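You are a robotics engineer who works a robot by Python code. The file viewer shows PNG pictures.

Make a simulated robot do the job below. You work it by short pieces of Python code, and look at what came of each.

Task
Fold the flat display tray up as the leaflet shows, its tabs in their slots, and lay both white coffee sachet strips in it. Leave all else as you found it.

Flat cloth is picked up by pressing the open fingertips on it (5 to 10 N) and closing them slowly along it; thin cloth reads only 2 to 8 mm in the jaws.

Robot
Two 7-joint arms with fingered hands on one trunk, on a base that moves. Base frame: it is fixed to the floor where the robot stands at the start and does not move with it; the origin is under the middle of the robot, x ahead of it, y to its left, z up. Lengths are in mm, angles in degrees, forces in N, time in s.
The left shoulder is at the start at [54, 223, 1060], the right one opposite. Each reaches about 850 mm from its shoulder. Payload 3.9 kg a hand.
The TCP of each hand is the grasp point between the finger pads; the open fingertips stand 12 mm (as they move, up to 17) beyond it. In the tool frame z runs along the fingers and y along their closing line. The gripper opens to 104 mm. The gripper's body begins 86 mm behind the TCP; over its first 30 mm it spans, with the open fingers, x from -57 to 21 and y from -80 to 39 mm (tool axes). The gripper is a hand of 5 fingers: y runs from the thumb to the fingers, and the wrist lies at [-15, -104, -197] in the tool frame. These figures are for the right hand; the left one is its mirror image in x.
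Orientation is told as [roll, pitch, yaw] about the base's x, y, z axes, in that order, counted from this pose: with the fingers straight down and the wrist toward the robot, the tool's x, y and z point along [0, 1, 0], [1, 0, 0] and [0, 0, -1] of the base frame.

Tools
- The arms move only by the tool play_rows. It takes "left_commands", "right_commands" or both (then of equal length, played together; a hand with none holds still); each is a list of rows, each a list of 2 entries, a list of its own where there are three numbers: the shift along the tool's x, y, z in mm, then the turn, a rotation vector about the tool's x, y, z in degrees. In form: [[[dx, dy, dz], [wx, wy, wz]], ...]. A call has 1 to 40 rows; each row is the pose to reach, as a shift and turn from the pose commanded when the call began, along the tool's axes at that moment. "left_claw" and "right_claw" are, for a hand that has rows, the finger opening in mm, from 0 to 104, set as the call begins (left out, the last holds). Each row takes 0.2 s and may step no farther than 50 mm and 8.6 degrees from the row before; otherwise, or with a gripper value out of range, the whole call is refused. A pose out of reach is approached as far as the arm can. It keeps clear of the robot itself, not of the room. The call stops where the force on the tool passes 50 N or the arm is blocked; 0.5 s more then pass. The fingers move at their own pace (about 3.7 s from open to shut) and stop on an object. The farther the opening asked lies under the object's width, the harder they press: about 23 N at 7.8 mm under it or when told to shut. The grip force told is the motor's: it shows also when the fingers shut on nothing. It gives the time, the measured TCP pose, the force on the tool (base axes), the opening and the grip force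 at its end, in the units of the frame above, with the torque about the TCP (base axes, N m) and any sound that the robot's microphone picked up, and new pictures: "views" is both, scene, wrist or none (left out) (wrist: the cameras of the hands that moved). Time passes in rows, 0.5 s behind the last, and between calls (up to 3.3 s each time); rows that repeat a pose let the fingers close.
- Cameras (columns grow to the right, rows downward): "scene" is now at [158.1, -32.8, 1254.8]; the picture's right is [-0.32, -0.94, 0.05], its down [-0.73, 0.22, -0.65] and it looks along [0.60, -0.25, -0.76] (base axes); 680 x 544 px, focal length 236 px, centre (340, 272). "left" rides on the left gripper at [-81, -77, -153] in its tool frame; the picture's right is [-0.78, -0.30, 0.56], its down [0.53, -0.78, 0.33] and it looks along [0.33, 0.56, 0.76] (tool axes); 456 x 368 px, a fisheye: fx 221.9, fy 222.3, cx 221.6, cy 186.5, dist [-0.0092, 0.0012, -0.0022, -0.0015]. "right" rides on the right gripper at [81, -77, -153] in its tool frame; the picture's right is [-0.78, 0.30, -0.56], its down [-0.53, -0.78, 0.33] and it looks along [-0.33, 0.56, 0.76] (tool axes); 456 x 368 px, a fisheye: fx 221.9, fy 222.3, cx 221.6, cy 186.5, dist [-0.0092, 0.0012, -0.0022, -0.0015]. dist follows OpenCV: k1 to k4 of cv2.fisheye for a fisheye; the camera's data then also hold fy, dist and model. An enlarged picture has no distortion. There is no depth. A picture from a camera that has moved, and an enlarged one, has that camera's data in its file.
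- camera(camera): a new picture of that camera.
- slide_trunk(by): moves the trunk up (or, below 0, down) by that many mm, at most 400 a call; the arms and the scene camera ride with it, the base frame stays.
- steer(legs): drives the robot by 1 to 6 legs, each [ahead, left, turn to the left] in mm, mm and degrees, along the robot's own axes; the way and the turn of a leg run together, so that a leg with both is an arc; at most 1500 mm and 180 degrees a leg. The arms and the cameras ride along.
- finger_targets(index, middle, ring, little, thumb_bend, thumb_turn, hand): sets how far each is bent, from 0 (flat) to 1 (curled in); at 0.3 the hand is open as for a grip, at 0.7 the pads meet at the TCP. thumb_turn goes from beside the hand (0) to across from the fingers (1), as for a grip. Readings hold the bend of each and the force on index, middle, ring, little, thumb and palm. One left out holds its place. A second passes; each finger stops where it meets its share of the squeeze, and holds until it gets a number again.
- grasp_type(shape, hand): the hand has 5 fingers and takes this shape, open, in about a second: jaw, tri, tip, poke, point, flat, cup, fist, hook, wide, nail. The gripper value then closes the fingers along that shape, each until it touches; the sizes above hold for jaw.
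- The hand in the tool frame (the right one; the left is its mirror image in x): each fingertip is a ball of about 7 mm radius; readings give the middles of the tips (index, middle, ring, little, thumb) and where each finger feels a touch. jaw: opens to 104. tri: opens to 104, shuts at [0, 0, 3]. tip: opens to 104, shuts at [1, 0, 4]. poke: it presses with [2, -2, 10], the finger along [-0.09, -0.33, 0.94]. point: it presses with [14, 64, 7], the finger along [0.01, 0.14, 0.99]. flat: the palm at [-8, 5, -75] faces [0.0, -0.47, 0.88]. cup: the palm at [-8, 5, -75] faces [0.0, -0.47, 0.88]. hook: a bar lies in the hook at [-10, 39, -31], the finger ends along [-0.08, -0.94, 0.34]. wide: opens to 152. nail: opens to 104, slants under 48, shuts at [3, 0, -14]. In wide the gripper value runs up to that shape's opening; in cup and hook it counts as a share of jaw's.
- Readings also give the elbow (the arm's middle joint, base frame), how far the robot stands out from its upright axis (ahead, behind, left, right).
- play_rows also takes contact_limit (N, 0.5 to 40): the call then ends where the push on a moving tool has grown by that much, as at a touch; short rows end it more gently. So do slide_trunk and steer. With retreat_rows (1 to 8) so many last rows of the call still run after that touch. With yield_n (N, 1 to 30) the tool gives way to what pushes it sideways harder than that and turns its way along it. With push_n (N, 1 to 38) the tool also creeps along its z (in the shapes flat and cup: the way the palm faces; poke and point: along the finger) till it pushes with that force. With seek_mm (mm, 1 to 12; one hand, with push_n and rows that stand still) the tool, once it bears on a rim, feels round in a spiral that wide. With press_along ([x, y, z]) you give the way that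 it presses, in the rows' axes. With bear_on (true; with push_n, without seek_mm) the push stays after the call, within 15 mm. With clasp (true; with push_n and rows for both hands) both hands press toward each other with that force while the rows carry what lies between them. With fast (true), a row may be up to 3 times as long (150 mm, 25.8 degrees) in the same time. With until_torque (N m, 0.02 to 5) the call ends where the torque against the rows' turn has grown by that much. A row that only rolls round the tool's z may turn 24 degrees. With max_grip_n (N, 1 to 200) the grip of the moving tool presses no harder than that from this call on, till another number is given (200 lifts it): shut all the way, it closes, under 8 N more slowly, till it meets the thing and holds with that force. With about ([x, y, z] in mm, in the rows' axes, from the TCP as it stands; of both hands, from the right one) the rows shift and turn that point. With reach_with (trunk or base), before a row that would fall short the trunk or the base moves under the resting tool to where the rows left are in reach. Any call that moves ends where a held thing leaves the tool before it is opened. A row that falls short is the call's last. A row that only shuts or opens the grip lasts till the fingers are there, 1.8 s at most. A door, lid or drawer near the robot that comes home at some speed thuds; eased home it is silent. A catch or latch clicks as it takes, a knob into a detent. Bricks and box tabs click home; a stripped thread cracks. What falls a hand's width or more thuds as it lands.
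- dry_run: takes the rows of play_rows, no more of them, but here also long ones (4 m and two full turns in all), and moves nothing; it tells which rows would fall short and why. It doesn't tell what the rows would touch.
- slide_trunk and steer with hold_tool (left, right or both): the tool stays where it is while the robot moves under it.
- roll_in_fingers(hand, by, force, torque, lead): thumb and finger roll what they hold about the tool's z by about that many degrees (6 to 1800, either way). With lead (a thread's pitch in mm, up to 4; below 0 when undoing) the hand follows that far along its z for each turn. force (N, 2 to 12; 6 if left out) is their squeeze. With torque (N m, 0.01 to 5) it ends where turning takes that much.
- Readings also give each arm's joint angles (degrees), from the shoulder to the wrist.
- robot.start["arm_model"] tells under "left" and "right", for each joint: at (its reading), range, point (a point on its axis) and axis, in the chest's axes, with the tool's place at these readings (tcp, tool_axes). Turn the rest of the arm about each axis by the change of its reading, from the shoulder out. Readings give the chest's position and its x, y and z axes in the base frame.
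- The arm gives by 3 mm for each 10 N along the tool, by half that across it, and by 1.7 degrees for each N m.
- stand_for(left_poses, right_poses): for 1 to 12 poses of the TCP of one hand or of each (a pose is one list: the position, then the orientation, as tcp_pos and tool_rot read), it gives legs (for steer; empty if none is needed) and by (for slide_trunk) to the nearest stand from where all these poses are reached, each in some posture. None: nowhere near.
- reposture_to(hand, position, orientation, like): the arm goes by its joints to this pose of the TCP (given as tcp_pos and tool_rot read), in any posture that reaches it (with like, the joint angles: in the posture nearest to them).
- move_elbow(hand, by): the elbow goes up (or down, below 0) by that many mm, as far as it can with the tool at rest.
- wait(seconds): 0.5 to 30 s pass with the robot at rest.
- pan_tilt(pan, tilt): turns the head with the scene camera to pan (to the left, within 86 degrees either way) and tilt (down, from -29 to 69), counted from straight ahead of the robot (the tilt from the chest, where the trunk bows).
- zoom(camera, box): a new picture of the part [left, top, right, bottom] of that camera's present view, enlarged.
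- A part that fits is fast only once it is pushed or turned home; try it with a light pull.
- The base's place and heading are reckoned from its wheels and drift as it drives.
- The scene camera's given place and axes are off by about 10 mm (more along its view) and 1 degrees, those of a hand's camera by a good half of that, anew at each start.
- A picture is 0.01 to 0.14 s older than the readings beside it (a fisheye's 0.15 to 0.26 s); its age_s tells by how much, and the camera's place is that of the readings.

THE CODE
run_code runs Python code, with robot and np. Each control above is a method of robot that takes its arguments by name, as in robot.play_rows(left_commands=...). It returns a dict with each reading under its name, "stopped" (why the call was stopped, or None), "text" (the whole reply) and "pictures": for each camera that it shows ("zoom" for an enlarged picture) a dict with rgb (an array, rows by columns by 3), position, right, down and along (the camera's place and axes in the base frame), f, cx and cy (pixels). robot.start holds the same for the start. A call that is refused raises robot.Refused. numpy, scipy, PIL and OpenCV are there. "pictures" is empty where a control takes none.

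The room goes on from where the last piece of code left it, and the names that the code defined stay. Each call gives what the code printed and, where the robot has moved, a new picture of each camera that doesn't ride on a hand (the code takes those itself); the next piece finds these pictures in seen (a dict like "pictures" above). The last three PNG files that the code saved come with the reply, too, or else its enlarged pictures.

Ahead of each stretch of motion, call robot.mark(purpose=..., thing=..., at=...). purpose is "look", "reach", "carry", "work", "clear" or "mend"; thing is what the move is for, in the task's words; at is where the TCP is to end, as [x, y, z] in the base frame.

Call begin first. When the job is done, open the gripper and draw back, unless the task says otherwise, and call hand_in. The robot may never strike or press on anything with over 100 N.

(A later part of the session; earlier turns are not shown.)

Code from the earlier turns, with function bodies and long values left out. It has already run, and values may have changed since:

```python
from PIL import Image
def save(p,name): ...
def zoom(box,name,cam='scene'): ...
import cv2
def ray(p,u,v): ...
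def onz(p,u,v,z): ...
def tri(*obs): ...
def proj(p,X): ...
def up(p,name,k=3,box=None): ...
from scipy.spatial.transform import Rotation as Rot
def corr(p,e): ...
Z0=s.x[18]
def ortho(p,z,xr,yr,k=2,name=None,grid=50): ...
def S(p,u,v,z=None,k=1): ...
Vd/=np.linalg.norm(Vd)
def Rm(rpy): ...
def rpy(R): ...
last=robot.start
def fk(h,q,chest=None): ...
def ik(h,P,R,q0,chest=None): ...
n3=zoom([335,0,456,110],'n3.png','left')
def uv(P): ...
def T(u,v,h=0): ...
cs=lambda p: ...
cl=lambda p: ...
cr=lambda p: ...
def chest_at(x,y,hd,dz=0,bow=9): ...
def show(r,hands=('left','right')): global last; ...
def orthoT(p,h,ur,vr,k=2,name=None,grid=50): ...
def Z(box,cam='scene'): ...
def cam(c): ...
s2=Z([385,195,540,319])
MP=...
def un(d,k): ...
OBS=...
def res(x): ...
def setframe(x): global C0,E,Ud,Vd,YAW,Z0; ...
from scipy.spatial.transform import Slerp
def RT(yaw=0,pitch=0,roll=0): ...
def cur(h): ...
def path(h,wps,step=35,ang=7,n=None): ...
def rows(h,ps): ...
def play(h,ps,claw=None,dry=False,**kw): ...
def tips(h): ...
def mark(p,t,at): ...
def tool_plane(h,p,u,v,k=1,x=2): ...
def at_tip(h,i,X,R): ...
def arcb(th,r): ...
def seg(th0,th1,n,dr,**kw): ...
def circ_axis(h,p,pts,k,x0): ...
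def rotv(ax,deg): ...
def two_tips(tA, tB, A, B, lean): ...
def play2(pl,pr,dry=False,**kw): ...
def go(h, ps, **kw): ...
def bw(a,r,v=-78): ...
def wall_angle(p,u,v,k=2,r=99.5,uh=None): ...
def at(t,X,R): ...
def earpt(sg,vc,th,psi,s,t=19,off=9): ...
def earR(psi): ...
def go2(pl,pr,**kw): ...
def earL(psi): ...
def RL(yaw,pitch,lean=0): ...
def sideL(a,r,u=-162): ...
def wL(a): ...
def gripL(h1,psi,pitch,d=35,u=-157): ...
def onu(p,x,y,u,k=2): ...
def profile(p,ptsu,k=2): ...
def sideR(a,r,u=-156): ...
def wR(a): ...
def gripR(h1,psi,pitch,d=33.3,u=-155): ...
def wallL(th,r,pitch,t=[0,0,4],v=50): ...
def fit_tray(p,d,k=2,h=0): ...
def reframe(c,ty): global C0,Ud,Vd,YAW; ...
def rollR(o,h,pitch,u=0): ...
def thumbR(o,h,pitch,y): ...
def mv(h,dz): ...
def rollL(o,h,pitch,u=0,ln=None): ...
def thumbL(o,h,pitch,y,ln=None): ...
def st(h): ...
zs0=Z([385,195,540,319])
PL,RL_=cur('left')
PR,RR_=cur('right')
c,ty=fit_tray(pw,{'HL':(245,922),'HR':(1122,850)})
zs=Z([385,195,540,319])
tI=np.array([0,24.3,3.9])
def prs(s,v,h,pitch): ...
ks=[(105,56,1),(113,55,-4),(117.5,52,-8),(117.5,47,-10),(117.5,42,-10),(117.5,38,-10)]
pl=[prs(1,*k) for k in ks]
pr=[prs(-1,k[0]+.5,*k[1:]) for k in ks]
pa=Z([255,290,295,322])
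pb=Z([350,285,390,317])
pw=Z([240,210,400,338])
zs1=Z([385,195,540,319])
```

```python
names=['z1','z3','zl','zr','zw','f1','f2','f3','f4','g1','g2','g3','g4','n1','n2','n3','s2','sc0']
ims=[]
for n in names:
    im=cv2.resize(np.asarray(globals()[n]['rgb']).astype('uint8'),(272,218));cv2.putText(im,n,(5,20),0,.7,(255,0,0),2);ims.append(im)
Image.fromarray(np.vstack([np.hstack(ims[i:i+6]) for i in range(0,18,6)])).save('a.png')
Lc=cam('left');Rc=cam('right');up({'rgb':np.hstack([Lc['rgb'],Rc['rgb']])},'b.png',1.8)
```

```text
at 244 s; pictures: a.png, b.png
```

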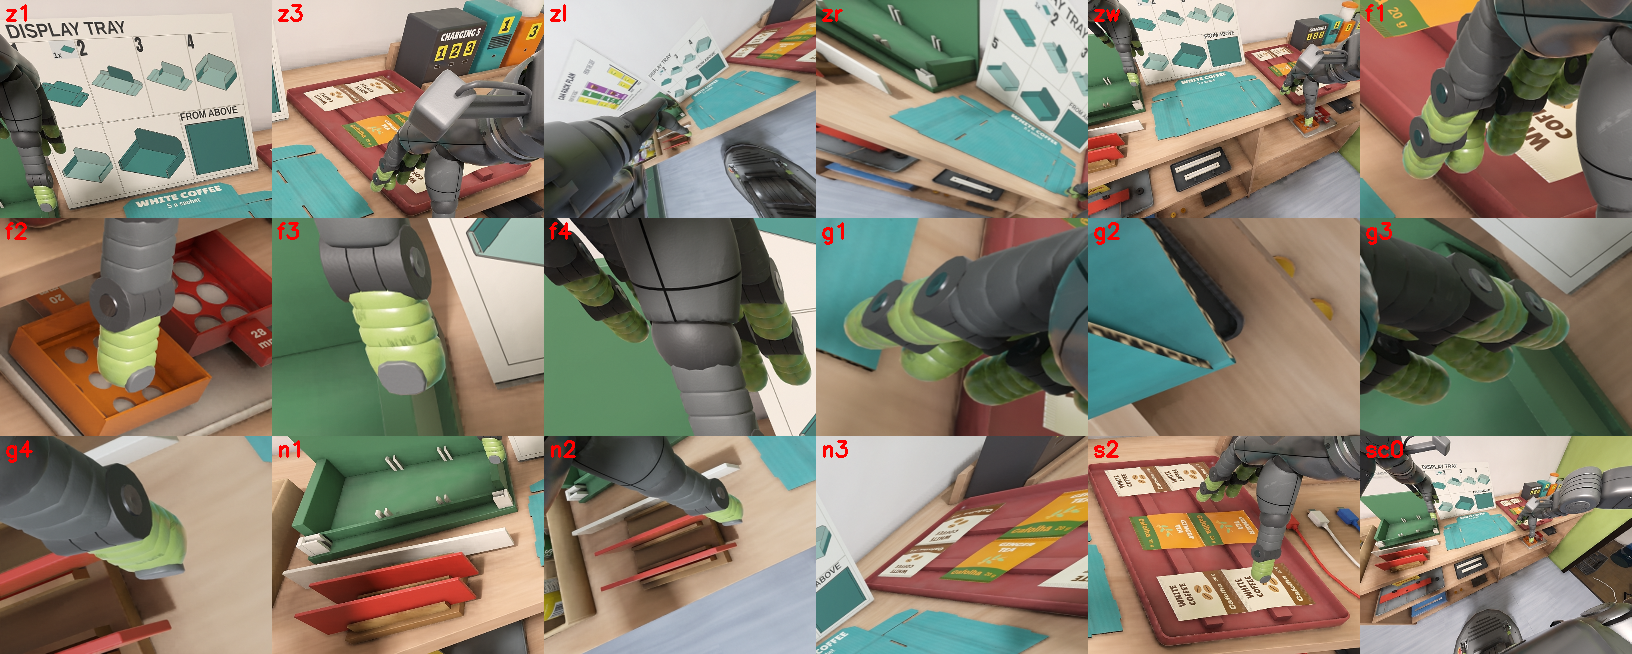

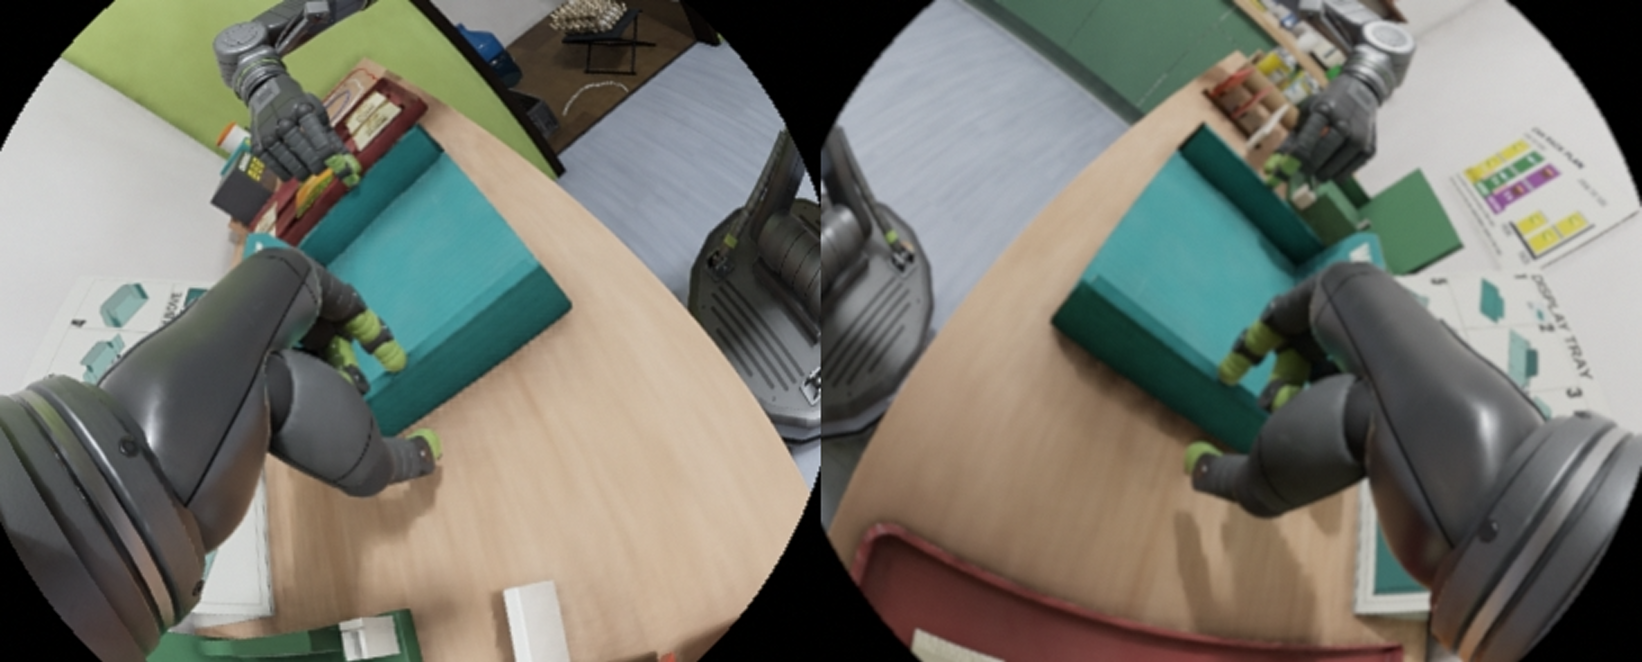

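```python
up(s2,'a.png',2);up(n3,'b.png',2);up(OBS[5][2],'c.png',3)
```

```text
at 244 s; pictures: a.png, b.png, c.png
```

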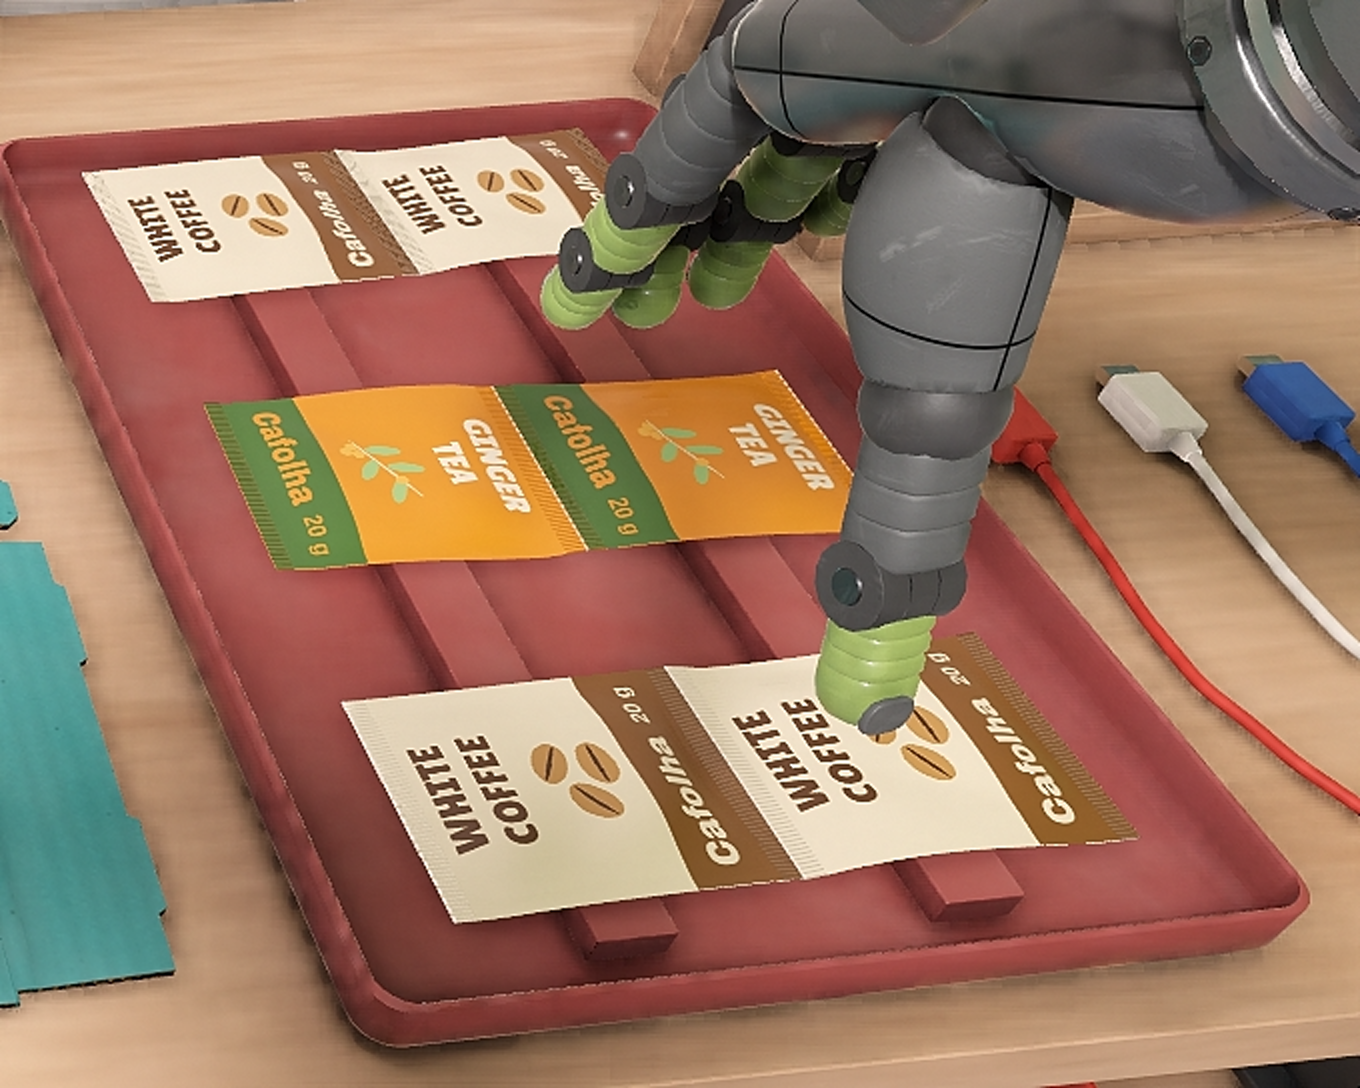

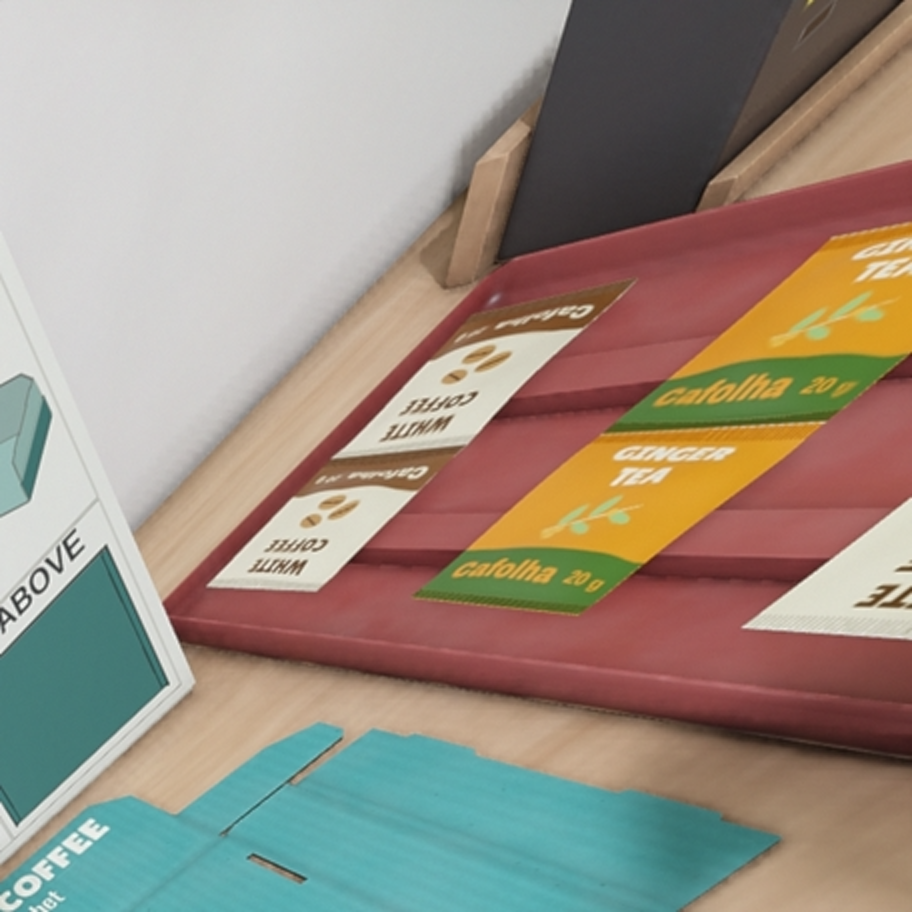

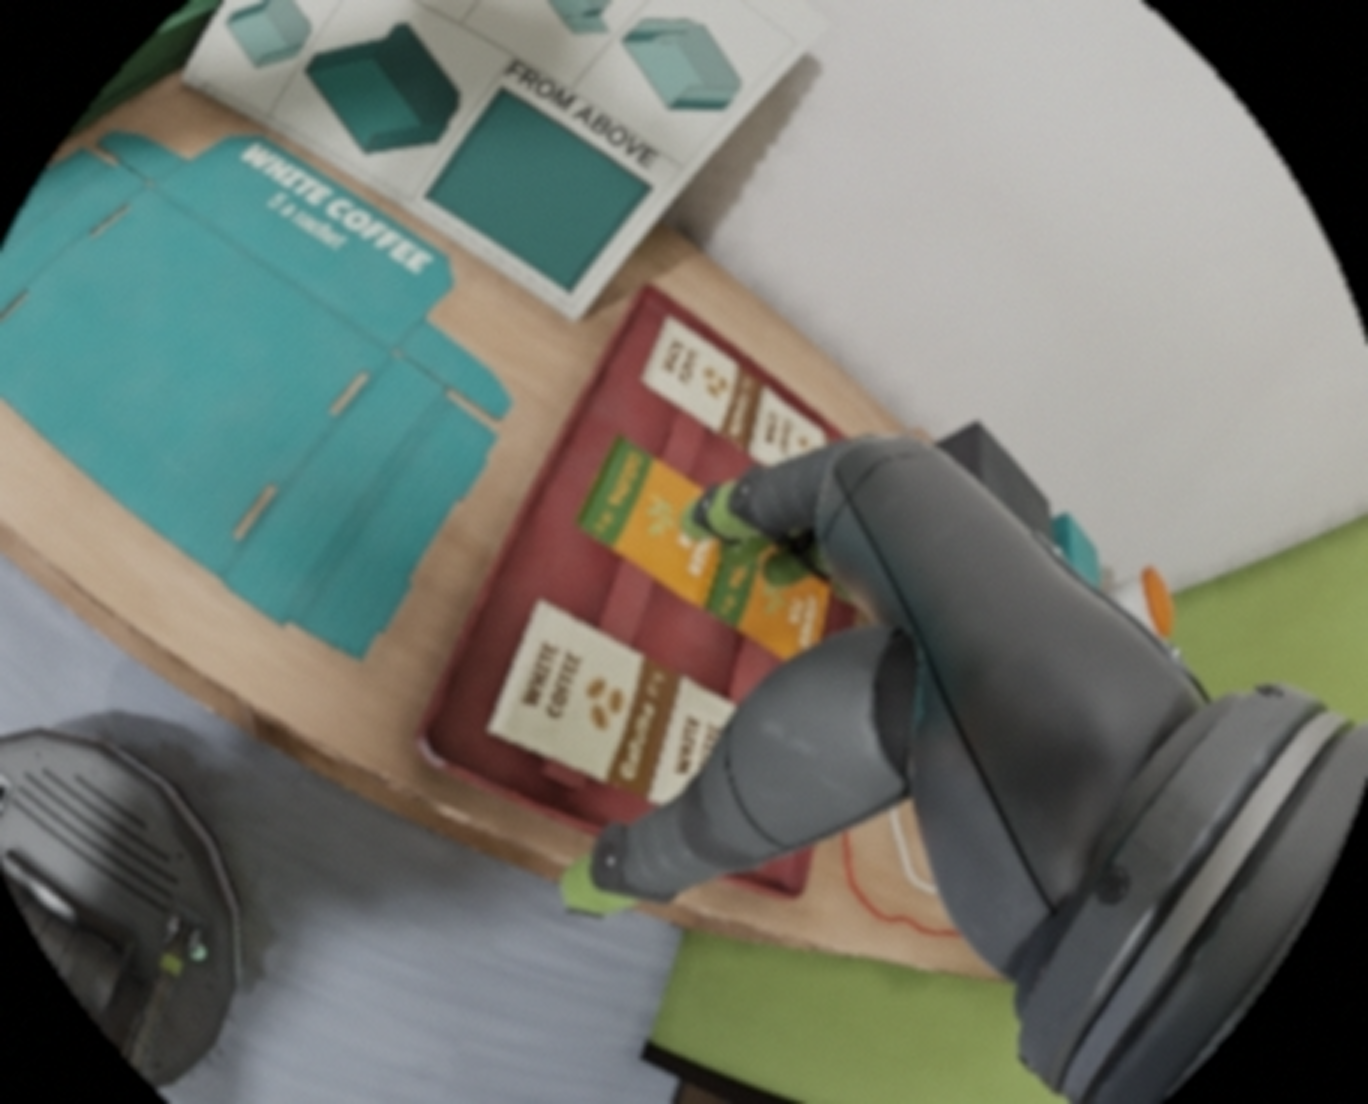

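```python
Ro=OBS[5][2]
def ob(p,x,y,k): return (p,(x+.5)/k-.5,(y+.5)/k-.5)
print(n3['position'],Ro['position'],s2['position'])
nc=cr(n3) if n3['position'][1]<0 else cl(n3)
pts={'nearBL':((342,703),(744,628),(539,599)),'nearFL':((454,922),None,(487,730)),'nearBM':((664,667),None,(684,678)),'nearFM':((804,879),None,(646,799)),
'teaBL':((205,404),(415,597),(618,435)),'teaFL':((276,569),(580,614),(577,525)),'farBL':((82,173),(207,586),(667,316)),'farFL':((153,301),(319,591),(641,380)),'farBM':((334,150),(333,459),None),'farFM':((419,274),(463,447),None),'farBR':((579,129),(472,315),None)}
for n,(a,b_,c_) in pts.items():
    o=[ob(cs(s2),*a,2)]
    if b_: o.append(ob(nc,*b_,2))
    if c_: o.append(ob(cr(Ro),*c_,3))
    X,e_=tri(*o);print(n,uv(X),e_, uv(tri(o[0],o[-1])[0]))
for n,q in {'ribL top':(596,944),'ribL top r':(677,933),'ribR top':(944,906),'ribR top r':(1022,898)}.items(): print(n,[uv(S(s2,*q,z=Z0+h,k=2)) for h in (8,10,12)])
print('rib foot',[uv(S(s2,589,960,z=Z0+h,k=2)) for h in (-1,0,1)])
im=orthoT(cs(s2),14,(-150,330),(-560,-190),2.6,'a.png',grid=25)
```

```text
[ 454.6  -23.7 1210.9] [ 453.3 -332.1 1196.7] [ 223.6 -174.3 1334.9]
nearBL [  -3.2 -275.7    8.9] [1.9, 1.0, 1.4] [  -8.7 -272.8   17.3]
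nearFL [ -89.4 -275.8   19. ] [0.1, 0.1] [ -89.4 -275.8   19. ]
nearBM [  -3.1 -376.8   15.8] [0.3, 0.3] [  -3.1 -376.8   15.8]
nearFM [ -84.6 -377.3   19.1] [0.5, 0.5] [ -84.6 -377.3   19.1]
teaBL [ 133.5 -274.8    7.8] [2.5, 2.1, 0.7] [ 124.9 -271.7   17.8]
teaFL [  55.6 -276.7    5.9] [1.5, 0.8, 1.0] [  51.8 -275.    11.2]
farBL [ 271.6 -265.9    7.6] [3.4, 3.1, 2.1] [ 252.8 -261.2   23.2]
farFL [ 189.8 -271.4    8.5] [3.0, 3.0, 1.4] [ 177.2 -267.6   21.3]
farBM [ 289.3 -378.8   -2.6] [3.4, 3.4] [ 289.3 -378.8   -2.6]
farFM [ 210.1 -384.8   -3.3] [2.7, 2.7] [ 210.1 -384.8   -3.3]
farBR [ 304.3 -490.8   -8.9] [3.3, 3.3] [ 304.3 -490.8   -8.9]
ribL top [array([ -93.1, -318.5,    8. ]), array([ -94.3, -317.2,   10. ]), array([ -95.5, -315.9,   12. ])]
ribL top r [array([ -91.7, -342.5,    8. ]), array([ -92.9, -341.1,   10. ]), array([ -94.2, -339.7,   12. ])]
ribR top [array([ -90.1, -421.6,    8. ]), array([ -91.3, -419.9,   10. ]), array([ -92.6, -418.1,   12. ])]
ribR top r [array([ -89.6, -445.1,    8. ]), array([ -90.8, -443.3,   10. ]), array([ -92.1, -441.4,   12. ])]
rib foot [array([ -92.5, -320.3,   -1. ]), array([ -93.1, -319.6,    0. ]), array([ -93.7, -319. ,    1. ])]
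at 244 s; pictures: a.png
```

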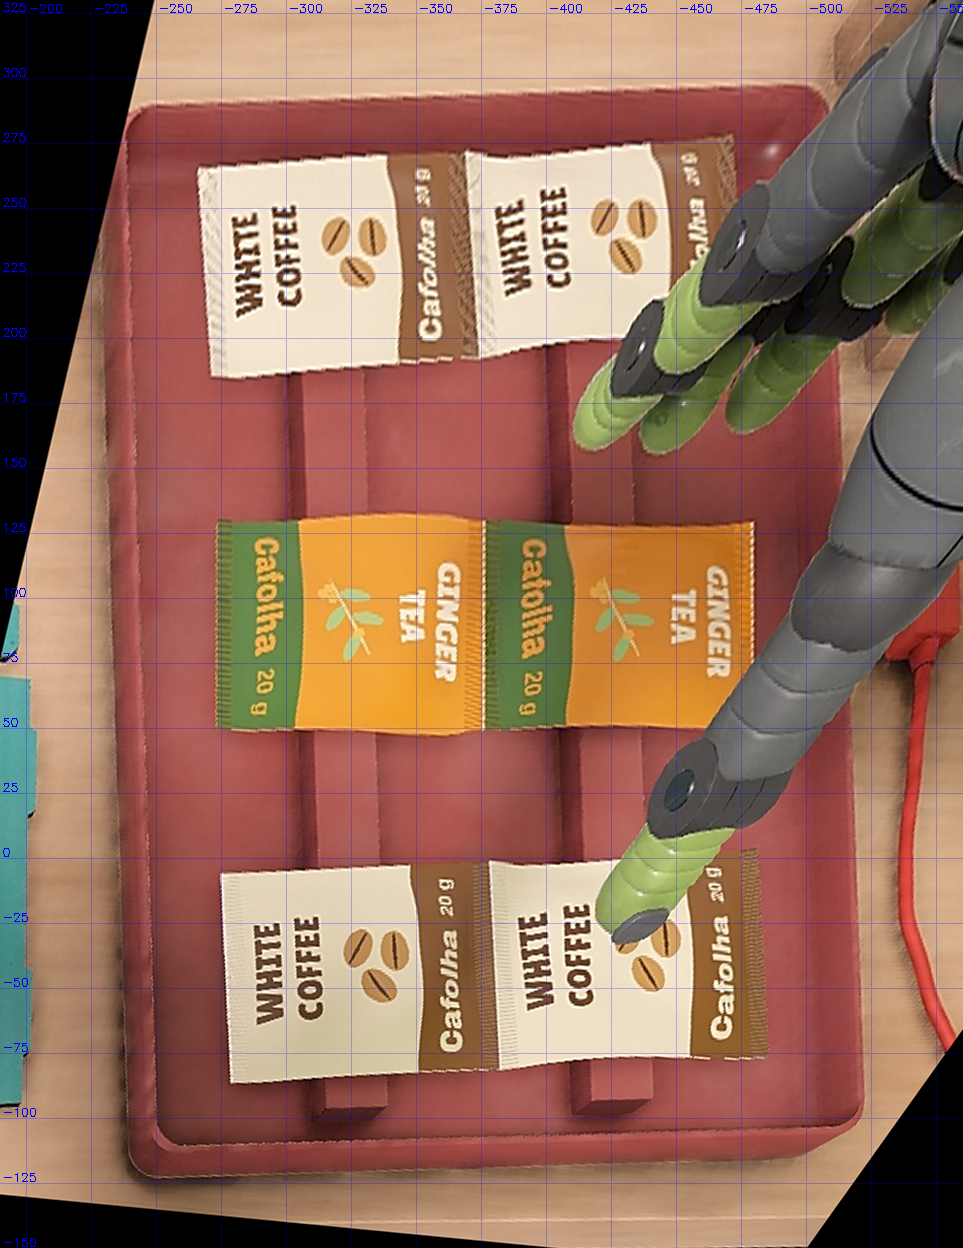

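```python
PL,RL_=cur('left');PR,RR_=cur('right')
wr=[(PR+[0,0,30],RR_),(T(-30,-260,95),RT(45,-3)),(T(-41,-362,75),RT(2.5))]
wl=[(PL+[0,0,30],RL_),(T(-110,230,170),RL(-60,-10,0))]
pr=path('right',wr,step=30,ang=7.5);pl=path('left',wl,n=len(pr));print(len(pr))
play2(pl,pr,dry=True)
play('right',wr+[(T(-41,-362,11),RT(2.5)),(T(-41,-362,160),RT(2.5)),(T(0,17,160),RT(0)),(T(18,17,12),RT(0))],dry=True)
play('right',wr+[(T(233,-352,70),RT(3)),(T(233,-352,11),RT(3))],dry=True)
play('right',wr+[(T(233,-352,140),RT(3))],dry=True)
```

```text
13
every row is in reach
left fingertips at the last pose, as now bent (base frame): [[481.0, 75.0, 1014.0], [465.0, 108.0, 1060.0], [476.0, 122.0, 1069.0], [484.0, 130.0, 1074.0], [451.0, 114.0, 1007.0]]
right fingertips at the last pose, as now bent (base frame): [[627.0, -482.0, 918.0], [602.0, -494.0, 969.0], [600.0, -511.0, 977.0], [601.0, -522.0, 984.0], [578.0, -490.0, 919.0]]
every row is in reach
right fingertips at the last pose, as now bent (base frame): [[639.0, -101.0, 848.0], [614.0, -112.0, 899.0], [612.0, -128.0, 908.0], [612.0, -139.0, 915.0], [591.0, -107.0, 849.0]]
every row is in reach
right fingertips at the last pose, as now bent (base frame): [[897.0, -440.0, 852.0], [872.0, -452.0, 903.0], [871.0, -469.0, 911.0], [872.0, -480.0, 919.0], [849.0, -448.0, 853.0]]
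every row is in reach
right fingertips at the last pose, as now bent (base frame): [[898.0, -438.0, 981.0], [873.0, -450.0, 1032.0], [872.0, -466.0, 1040.0], [872.0, -477.0, 1048.0], [849.0, -446.0, 982.0]]
at 244 s; pictures: scene
```

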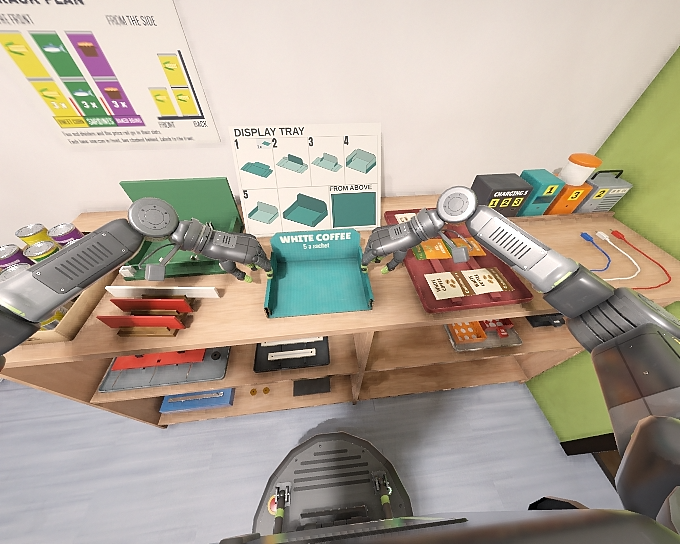

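```python
wr=[(PR+[0,0,26],RR_),(T(-30,-260,85),RT(45,-3)),(T(-41,-362,62),RT(2.5))]
wl=[(PL+[0,0,26],RL_),(T(-110,230,170),RL(-60,-10,0))]
pr=[(PR+[0,0,12],RR_)]+path('right',wr,n=13)
pl=[(PL+[0,0,12],RL_),wl[0]]+[(wl[0][0]+(wl[1][0]-wl[0][0])*t,Slerp([0,1],Rot.from_matrix([wl[0][1],wl[1][1]]))(t).as_matrix()) for t in np.linspace(0,1,13)[1:]]
mark('reach','near white coffee sachet strip',pr[-1][0])
go2(pl,pr,left_claw=45,right_claw=104)
show(robot.grasp_type(shape='jaw',hand='right'));print(tips('right'))
Rc=cam('right');up(Rc,'a.png',3)
zs=Z([385,195,540,319]); up(zs,'b.png',2)
pa=Z([255,290,295,322]);pb=Z([350,285,390,317]); pw=Z([240,210,400,338]); up({'rgb':np.vstack([np.hstack([pa['rgb'],pb['rgb']]),cv2.resize(np.asarray(pw['rgb']).astype('uint8'),None,fx=2,fy=2)[100:1000]])},'c.png',1)
```

```text
t 248.1 stopped None
left uvh [-106.2  230.   162. ] rot [0.1, -8.9, -53.2] F [-0.2, -0.2, 0.5] gap 46.3 ff [0.0, 0.0, 0.0, 0.1, 0.0, 0.1]
right uvh [ -41.  -363.6   57.2] rot [-0.8, 0.1, 9.5] F [0.0, 0.7, 0.0] gap 97.2 ff [0.0, 0.0, 0.0, 0.0, 0.0, 0.1]
  > left joints allow a turn about the tool's z of: [170.0, -160.0]
  > right joints allow a turn about the tool's z of: [150.0, -200.0]
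t 249.1 stopped None
left uvh [-106.2  229.8  162. ] rot [0.1, -8.9, -53.2] F [0.4, -0.3, -0.4] gap 46.3 ff [0.0, 0.0, 0.0, 0.0, 0.0, 0.0]
right uvh [ -41.  -363.6   57.1] rot [-0.8, 0.1, 9.5] F [0.3, -0.5, 0.6] gap 93.1 ff [0.1, 0.0, 0.0, 0.1, 0.1, 0.0]
[[  17.1 -354.6   55.1]
 [  14.8 -371.8   52.8]
 [  15.6 -390.9   55. ]
 [   8.9 -405.4   72.3]
 [-100.2 -366.6   56.2]]
at 251 s; pictures: scene, a.png, b.png, c.png
```

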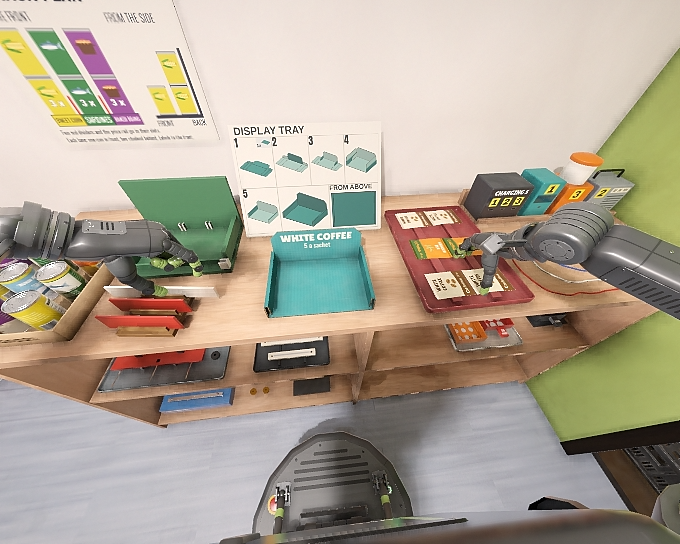

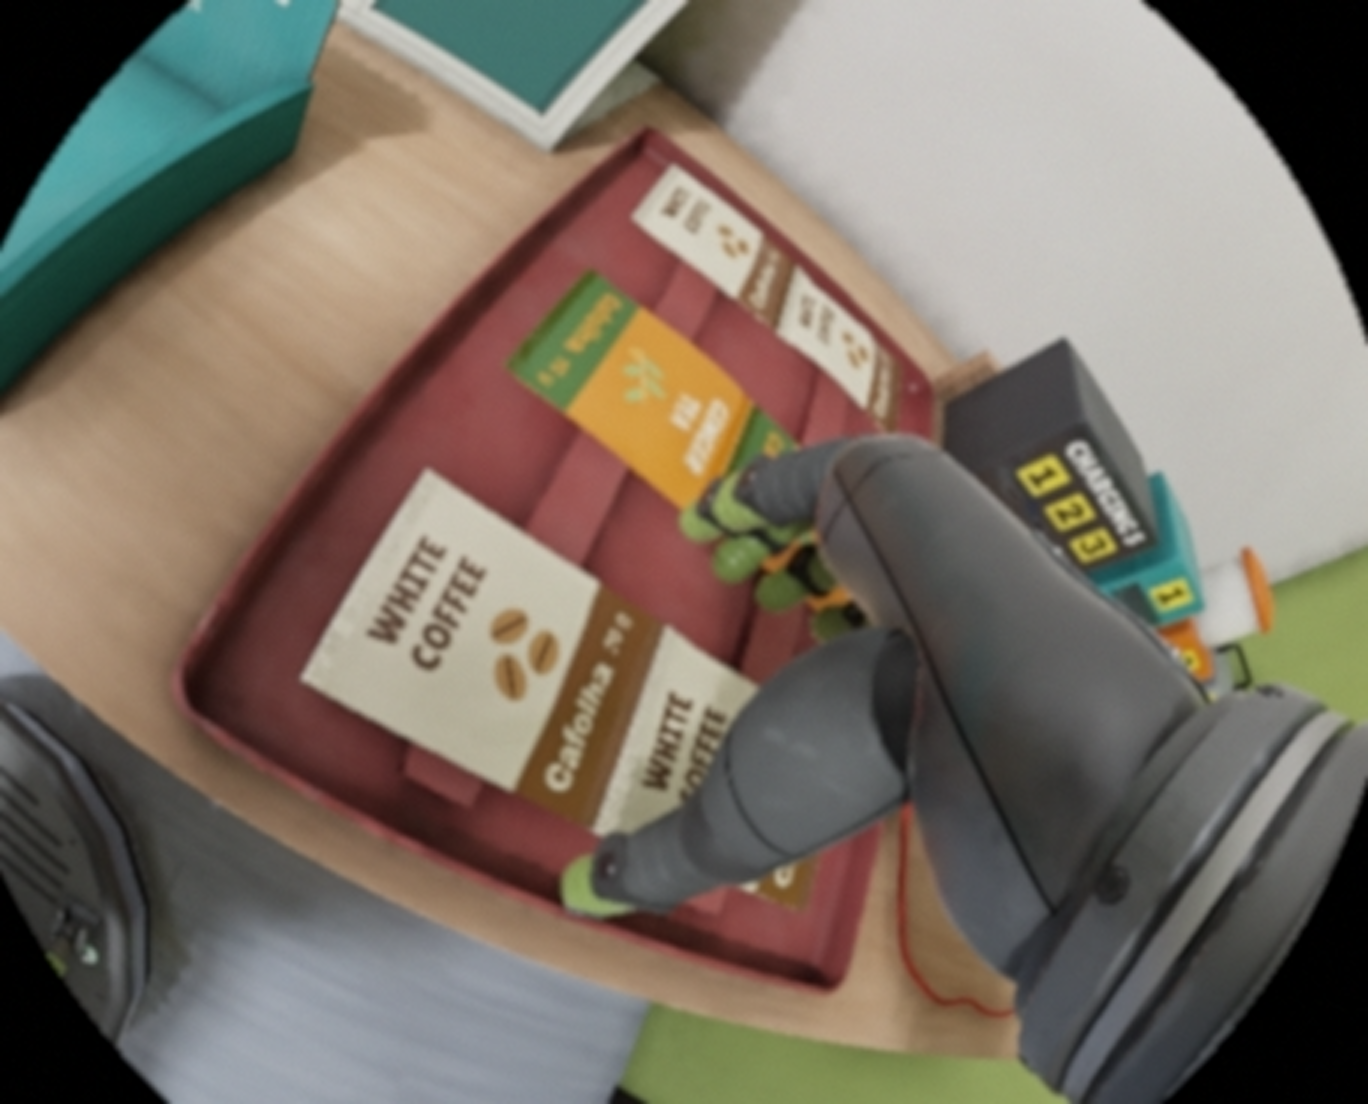

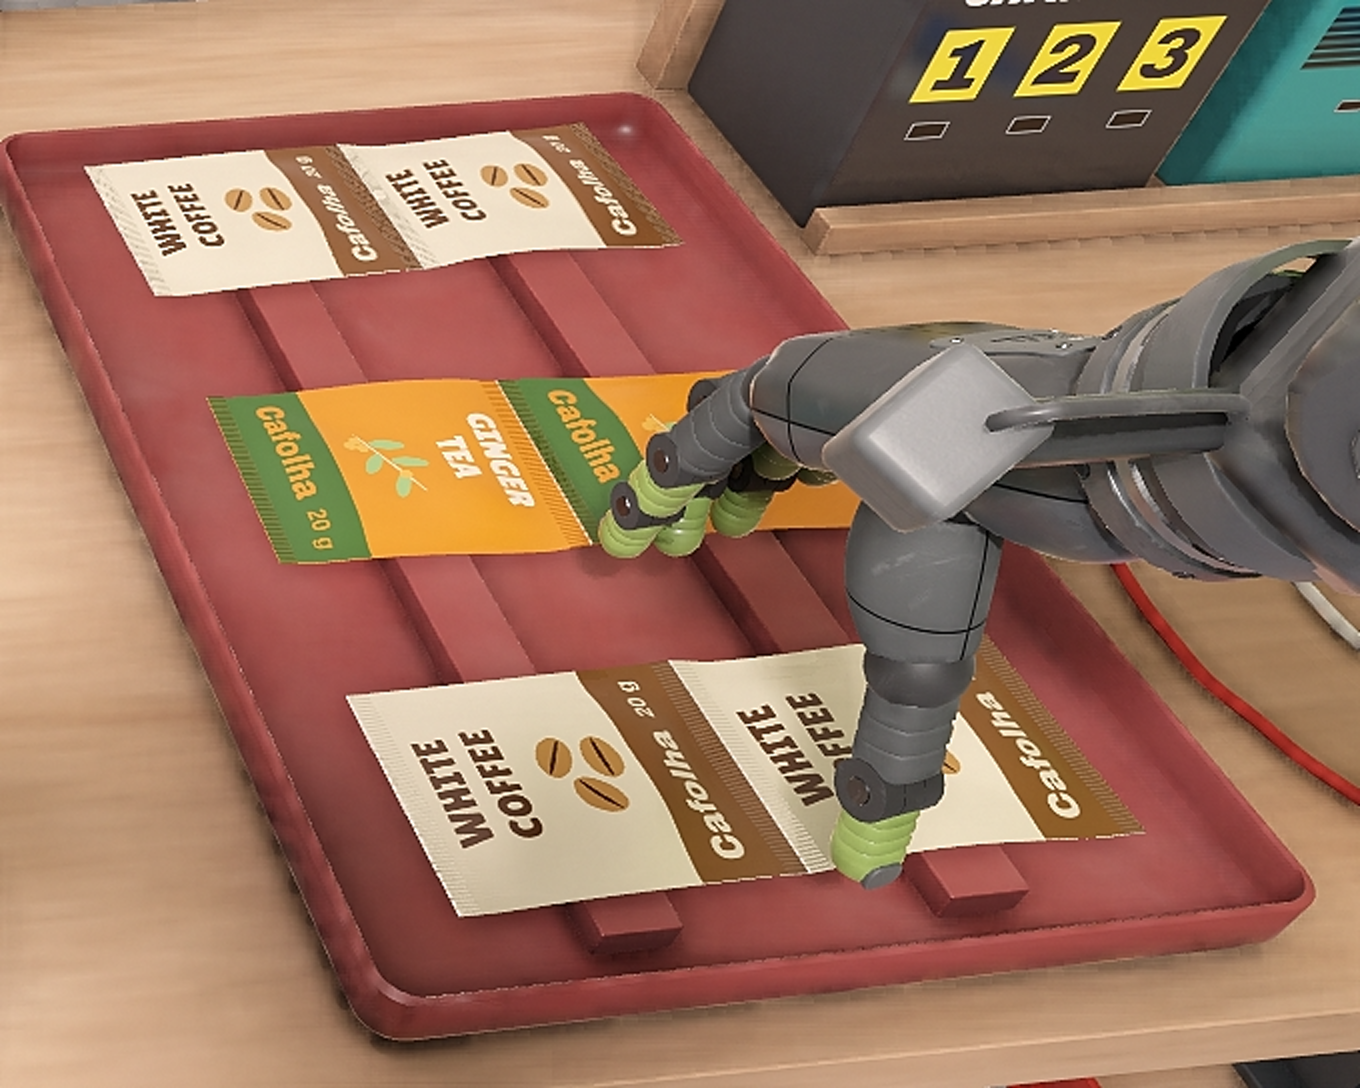

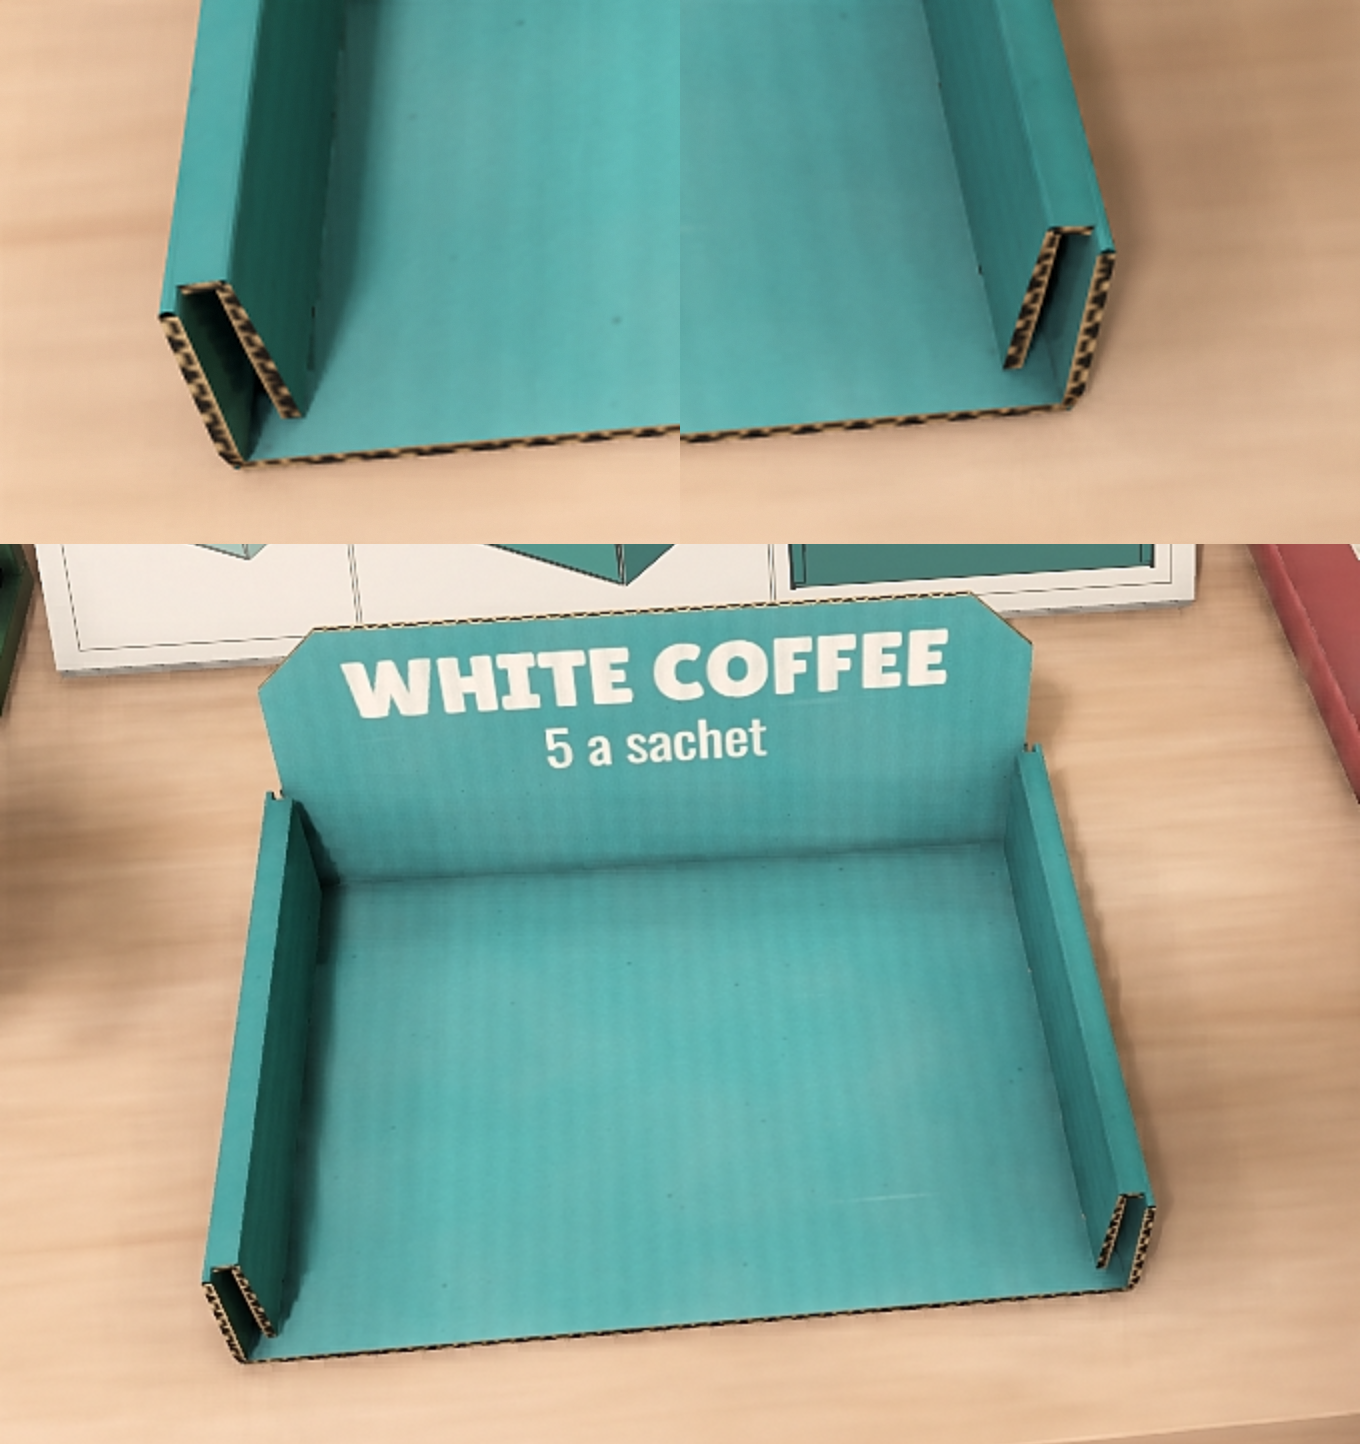

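```python
pts={'nearBL':((346,696),(426,467)),'nearFL':((459,916),(301,678)),'nearBM':((668,660),(666,624)),'nearFM':((809,872),(590,830)),'nearFR':((1144,832),(803,909)),
'teaBL':((208,397),(590,269)),'teaFL':((280,563),(504,367)),'farBL':((85,166),(670,165)),'farFL':((156,295),(631,216)),'farBM':((337,144),(798,265)),'farFM':((423,268),(775,330)),
'rib FL':((601,937),(403,772)),'rib FR':((682,926),(473,807)),'idx':((622,537),(701,524)),'thumb':((866,850),(588,885))}
for n,(a,c_) in pts.items():
    X,e_=tri(ob(cs(zs),*a,2),ob(cr(Rc),*c_,3));print(n,uv(X),e_,'| h12:',uv(S(zs,*a,z=Z0+12,k=2))[:2],uv(onz(*ob(cr(Rc),*c_,3),Z0+12))[:2])
a_=orthoT(cs(zs),12,(-130,310),(-520,-230),2.6,None,grid=25);b_=orthoT(cr(Rc),12,(-130,310),(-520,-230),2.6,None,grid=25)
Image.fromarray(np.hstack([a_,b_])).save('a.png')
```

```text
nearBL [  -6.4 -273.4   16.8] [1.6, 1.6] | h12: [  -4.4 -276.2] [  -1.9 -272.6]
nearFL [ -86.3 -277.9   15.1] [0.7, 0.7] | h12: [ -84.9 -280. ] [ -85.2 -277.3]
nearBM [   2.1 -379.4   11.9] [1.3, 1.3] | h12: [   0.7 -379.8] [   3.3 -378.8]
nearFM [ -80.8 -381.7   14. ] [0.6, 0.6] | h12: [ -79.7 -383.9] [ -80.1 -382.1]
nearFR [ -72.8 -490.9    8.5] [0.2, 0.2] | h12: [ -75.3 -487. ] [ -73.6 -487.6]
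teaBL [ 127.7 -272.6   17.6] [1.3, 1.3] | h12: [ 132.1 -275.1] [ 137.  -272.5]
teaFL [  50.5 -272.7   15.5] [1.3, 1.3] | h12: [  51.9 -274.3] [  55.1 -272.3]
farBL [ 258.3 -263.7   19.7] [0.4, 0.4] | h12: [ 268.5 -267.6] [ 274.2 -263. ]
farFL [ 180.2 -269.1   20.6] [1.7, 1.7] | h12: [ 188.3 -272.8] [ 196.6 -268.9]
farBM [ 261.9 -364.1   22.8] [1.8, 1.8] | h12: [ 274.7 -370.5] [ 287.2 -370.3]
farFM [ 179.9 -366.    25.8] [1.3, 1.3] | h12: [ 195.3 -375.6] [ 204.1 -373.1]
rib FL [ -92.5 -318.7    7.8] [0.3, 0.3] | h12: [ -95.3 -316.2] [ -92.8 -317.8]
rib FR [ -90.8 -343.6    7. ] [0.0, 0.0] | h12: [ -93.9 -340. ] [ -91.5 -342.2]
idx [  21.6 -359.8   47.5] [1.2, 1.2] | h12: [  53.4 -388.7] [  53.3 -376.3]
thumb [-102.3 -367.2   54.6] [0.3, 0.3] | h12: [ -73.9 -403.9] [ -97.6 -389.2]
at 251 s; pictures: a.png
```

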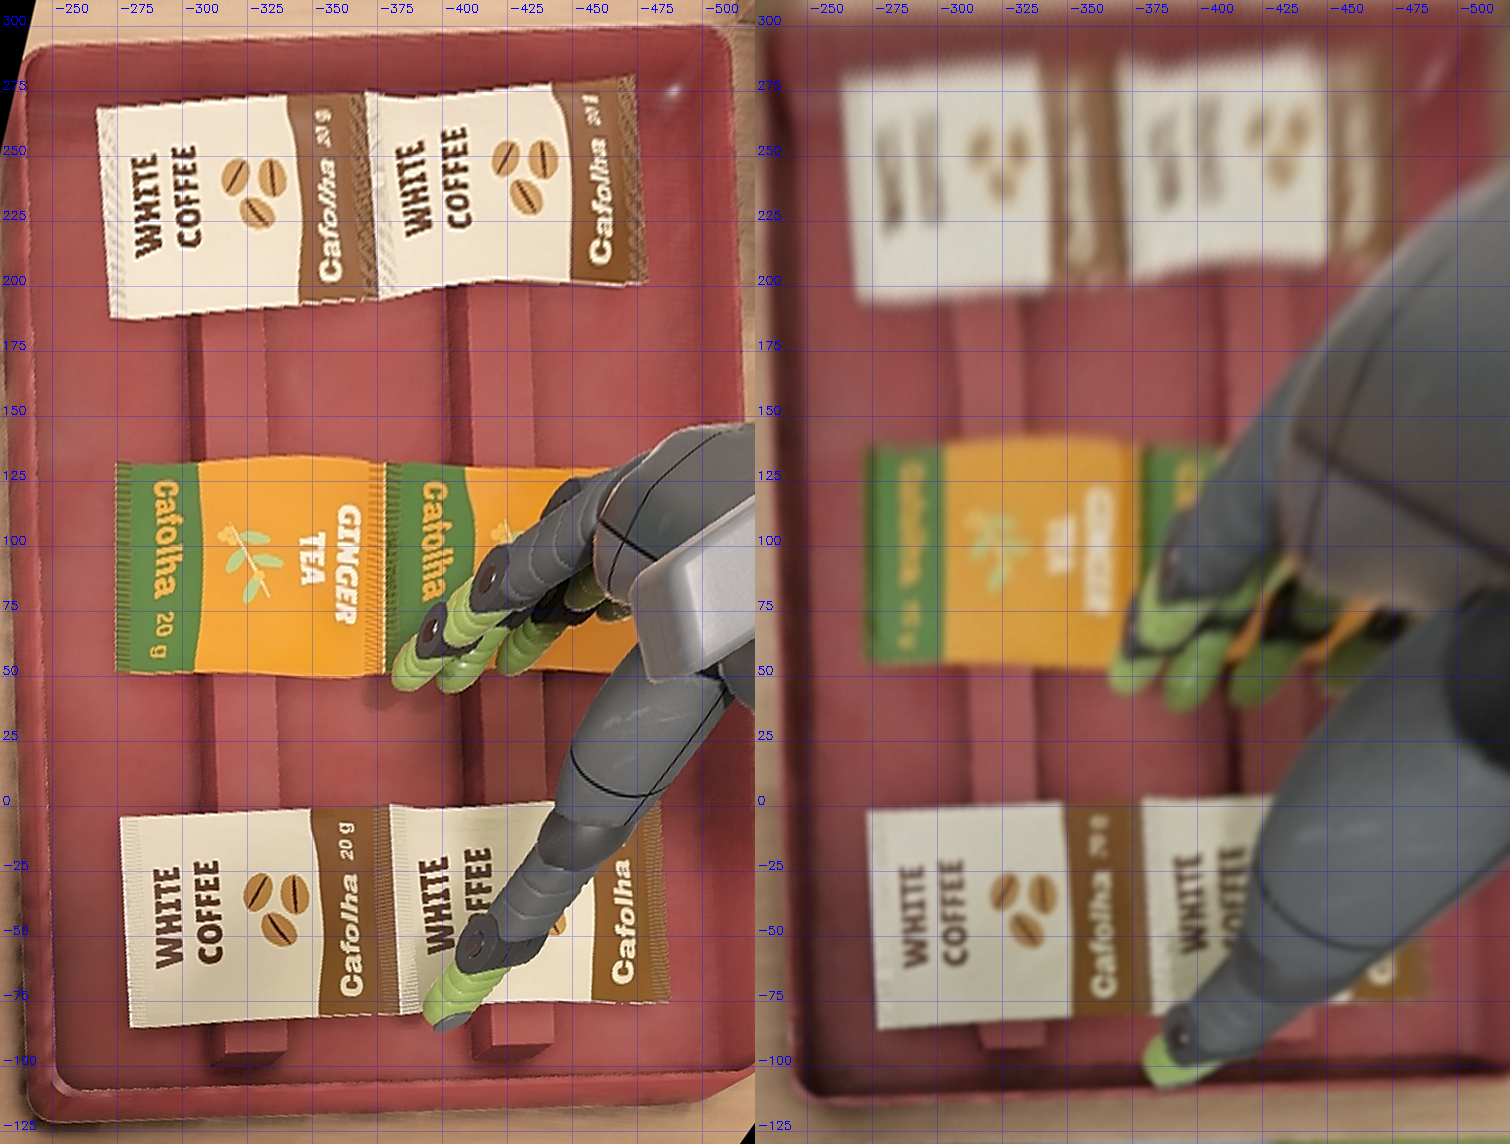

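```python
G=T(-40.3,-364,13)
ps=[(G+[0,0,d],RT(2.7)) for d in (35,26,18,11,5,0)]
mark('reach','near white coffee sachet strip',G)
go('right',ps,claw=91,contact_limit=4);print(tips('right'))
r=robot.play_rows(right_commands=[[[0,0,0],[0,0,0]]],right_claw=66,max_grip_n=8);show(r);print(tips('right'),last['right_grasp_force'])
Rc=cam('right');up(Rc,'a.png',3)
zs2=Z([410,230,520,318]); up(zs2,'b.png',2)
```

```text
t 254.6 stopped None
left uvh [-106.4  229.8  162. ] rot [0.1, -8.9, -53.2] F [0.5, 0.4, 0.3] gap 46.3 ff [0.0, 0.0, 0.0, 0.1, 0.0, 0.0]
right uvh [ -39.4 -363.5   13.8] rot [-0.2, 0.0, 9.5] F [0.5, -0.3, 1.3] gap 91.9 ff [0.0, 1.6, 0.0, 0.0, 0.1, 0.0]
  > right_touch: [-, [-7.9, 54.3, 10.5], -, -, -]
  > right joints allow a turn about the tool's z of: [130.0, -190.0]
[[  12.3 -355.6    9.9]
 [  13.7 -372.1   10.9]
 [  14.5 -389.5   13.8]
 [  13.4 -403.2   30.6]
 [ -93.6 -365.7   10.6]]
t 256.2 stopped None
left uvh [-106.3  230.   162. ] rot [0.1, -8.9, -53.2] F [-0.3, 0.4, 0.1] gap 46.3 ff [0.0, 0.0, 0.0, 0.1, 0.0, 0.0]
right uvh [ -39.9 -363.2   15.3] rot [-0.1, 0.1, 9.6] F [1.8, 0.9, 3.2] gap 54.4 ff [3.0, 0.0, 0.0, 0.0, 0.3, 0.0]
  > left_mean force: [0.05, 0.01, 0.01]
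  > right_mean force: [0.73, 0.04, 2.71]
  > right_touch: [[9.5, 35.5, 11.8], -, -, -, [3.7, -38.4, 12.6]]
  > right joints allow a turn about the tool's z of: [130.0, -190.0]
[[  -5.8 -355.7   11.1]
 [  -4.1 -372.1   12.1]
 [  -8.5 -389.3   15. ]
 [  -7.3 -403.7   27. ]
 [ -74.9 -363.9   11.8]] 1.3
at 256 s; pictures: scene, a.png, b.png
```

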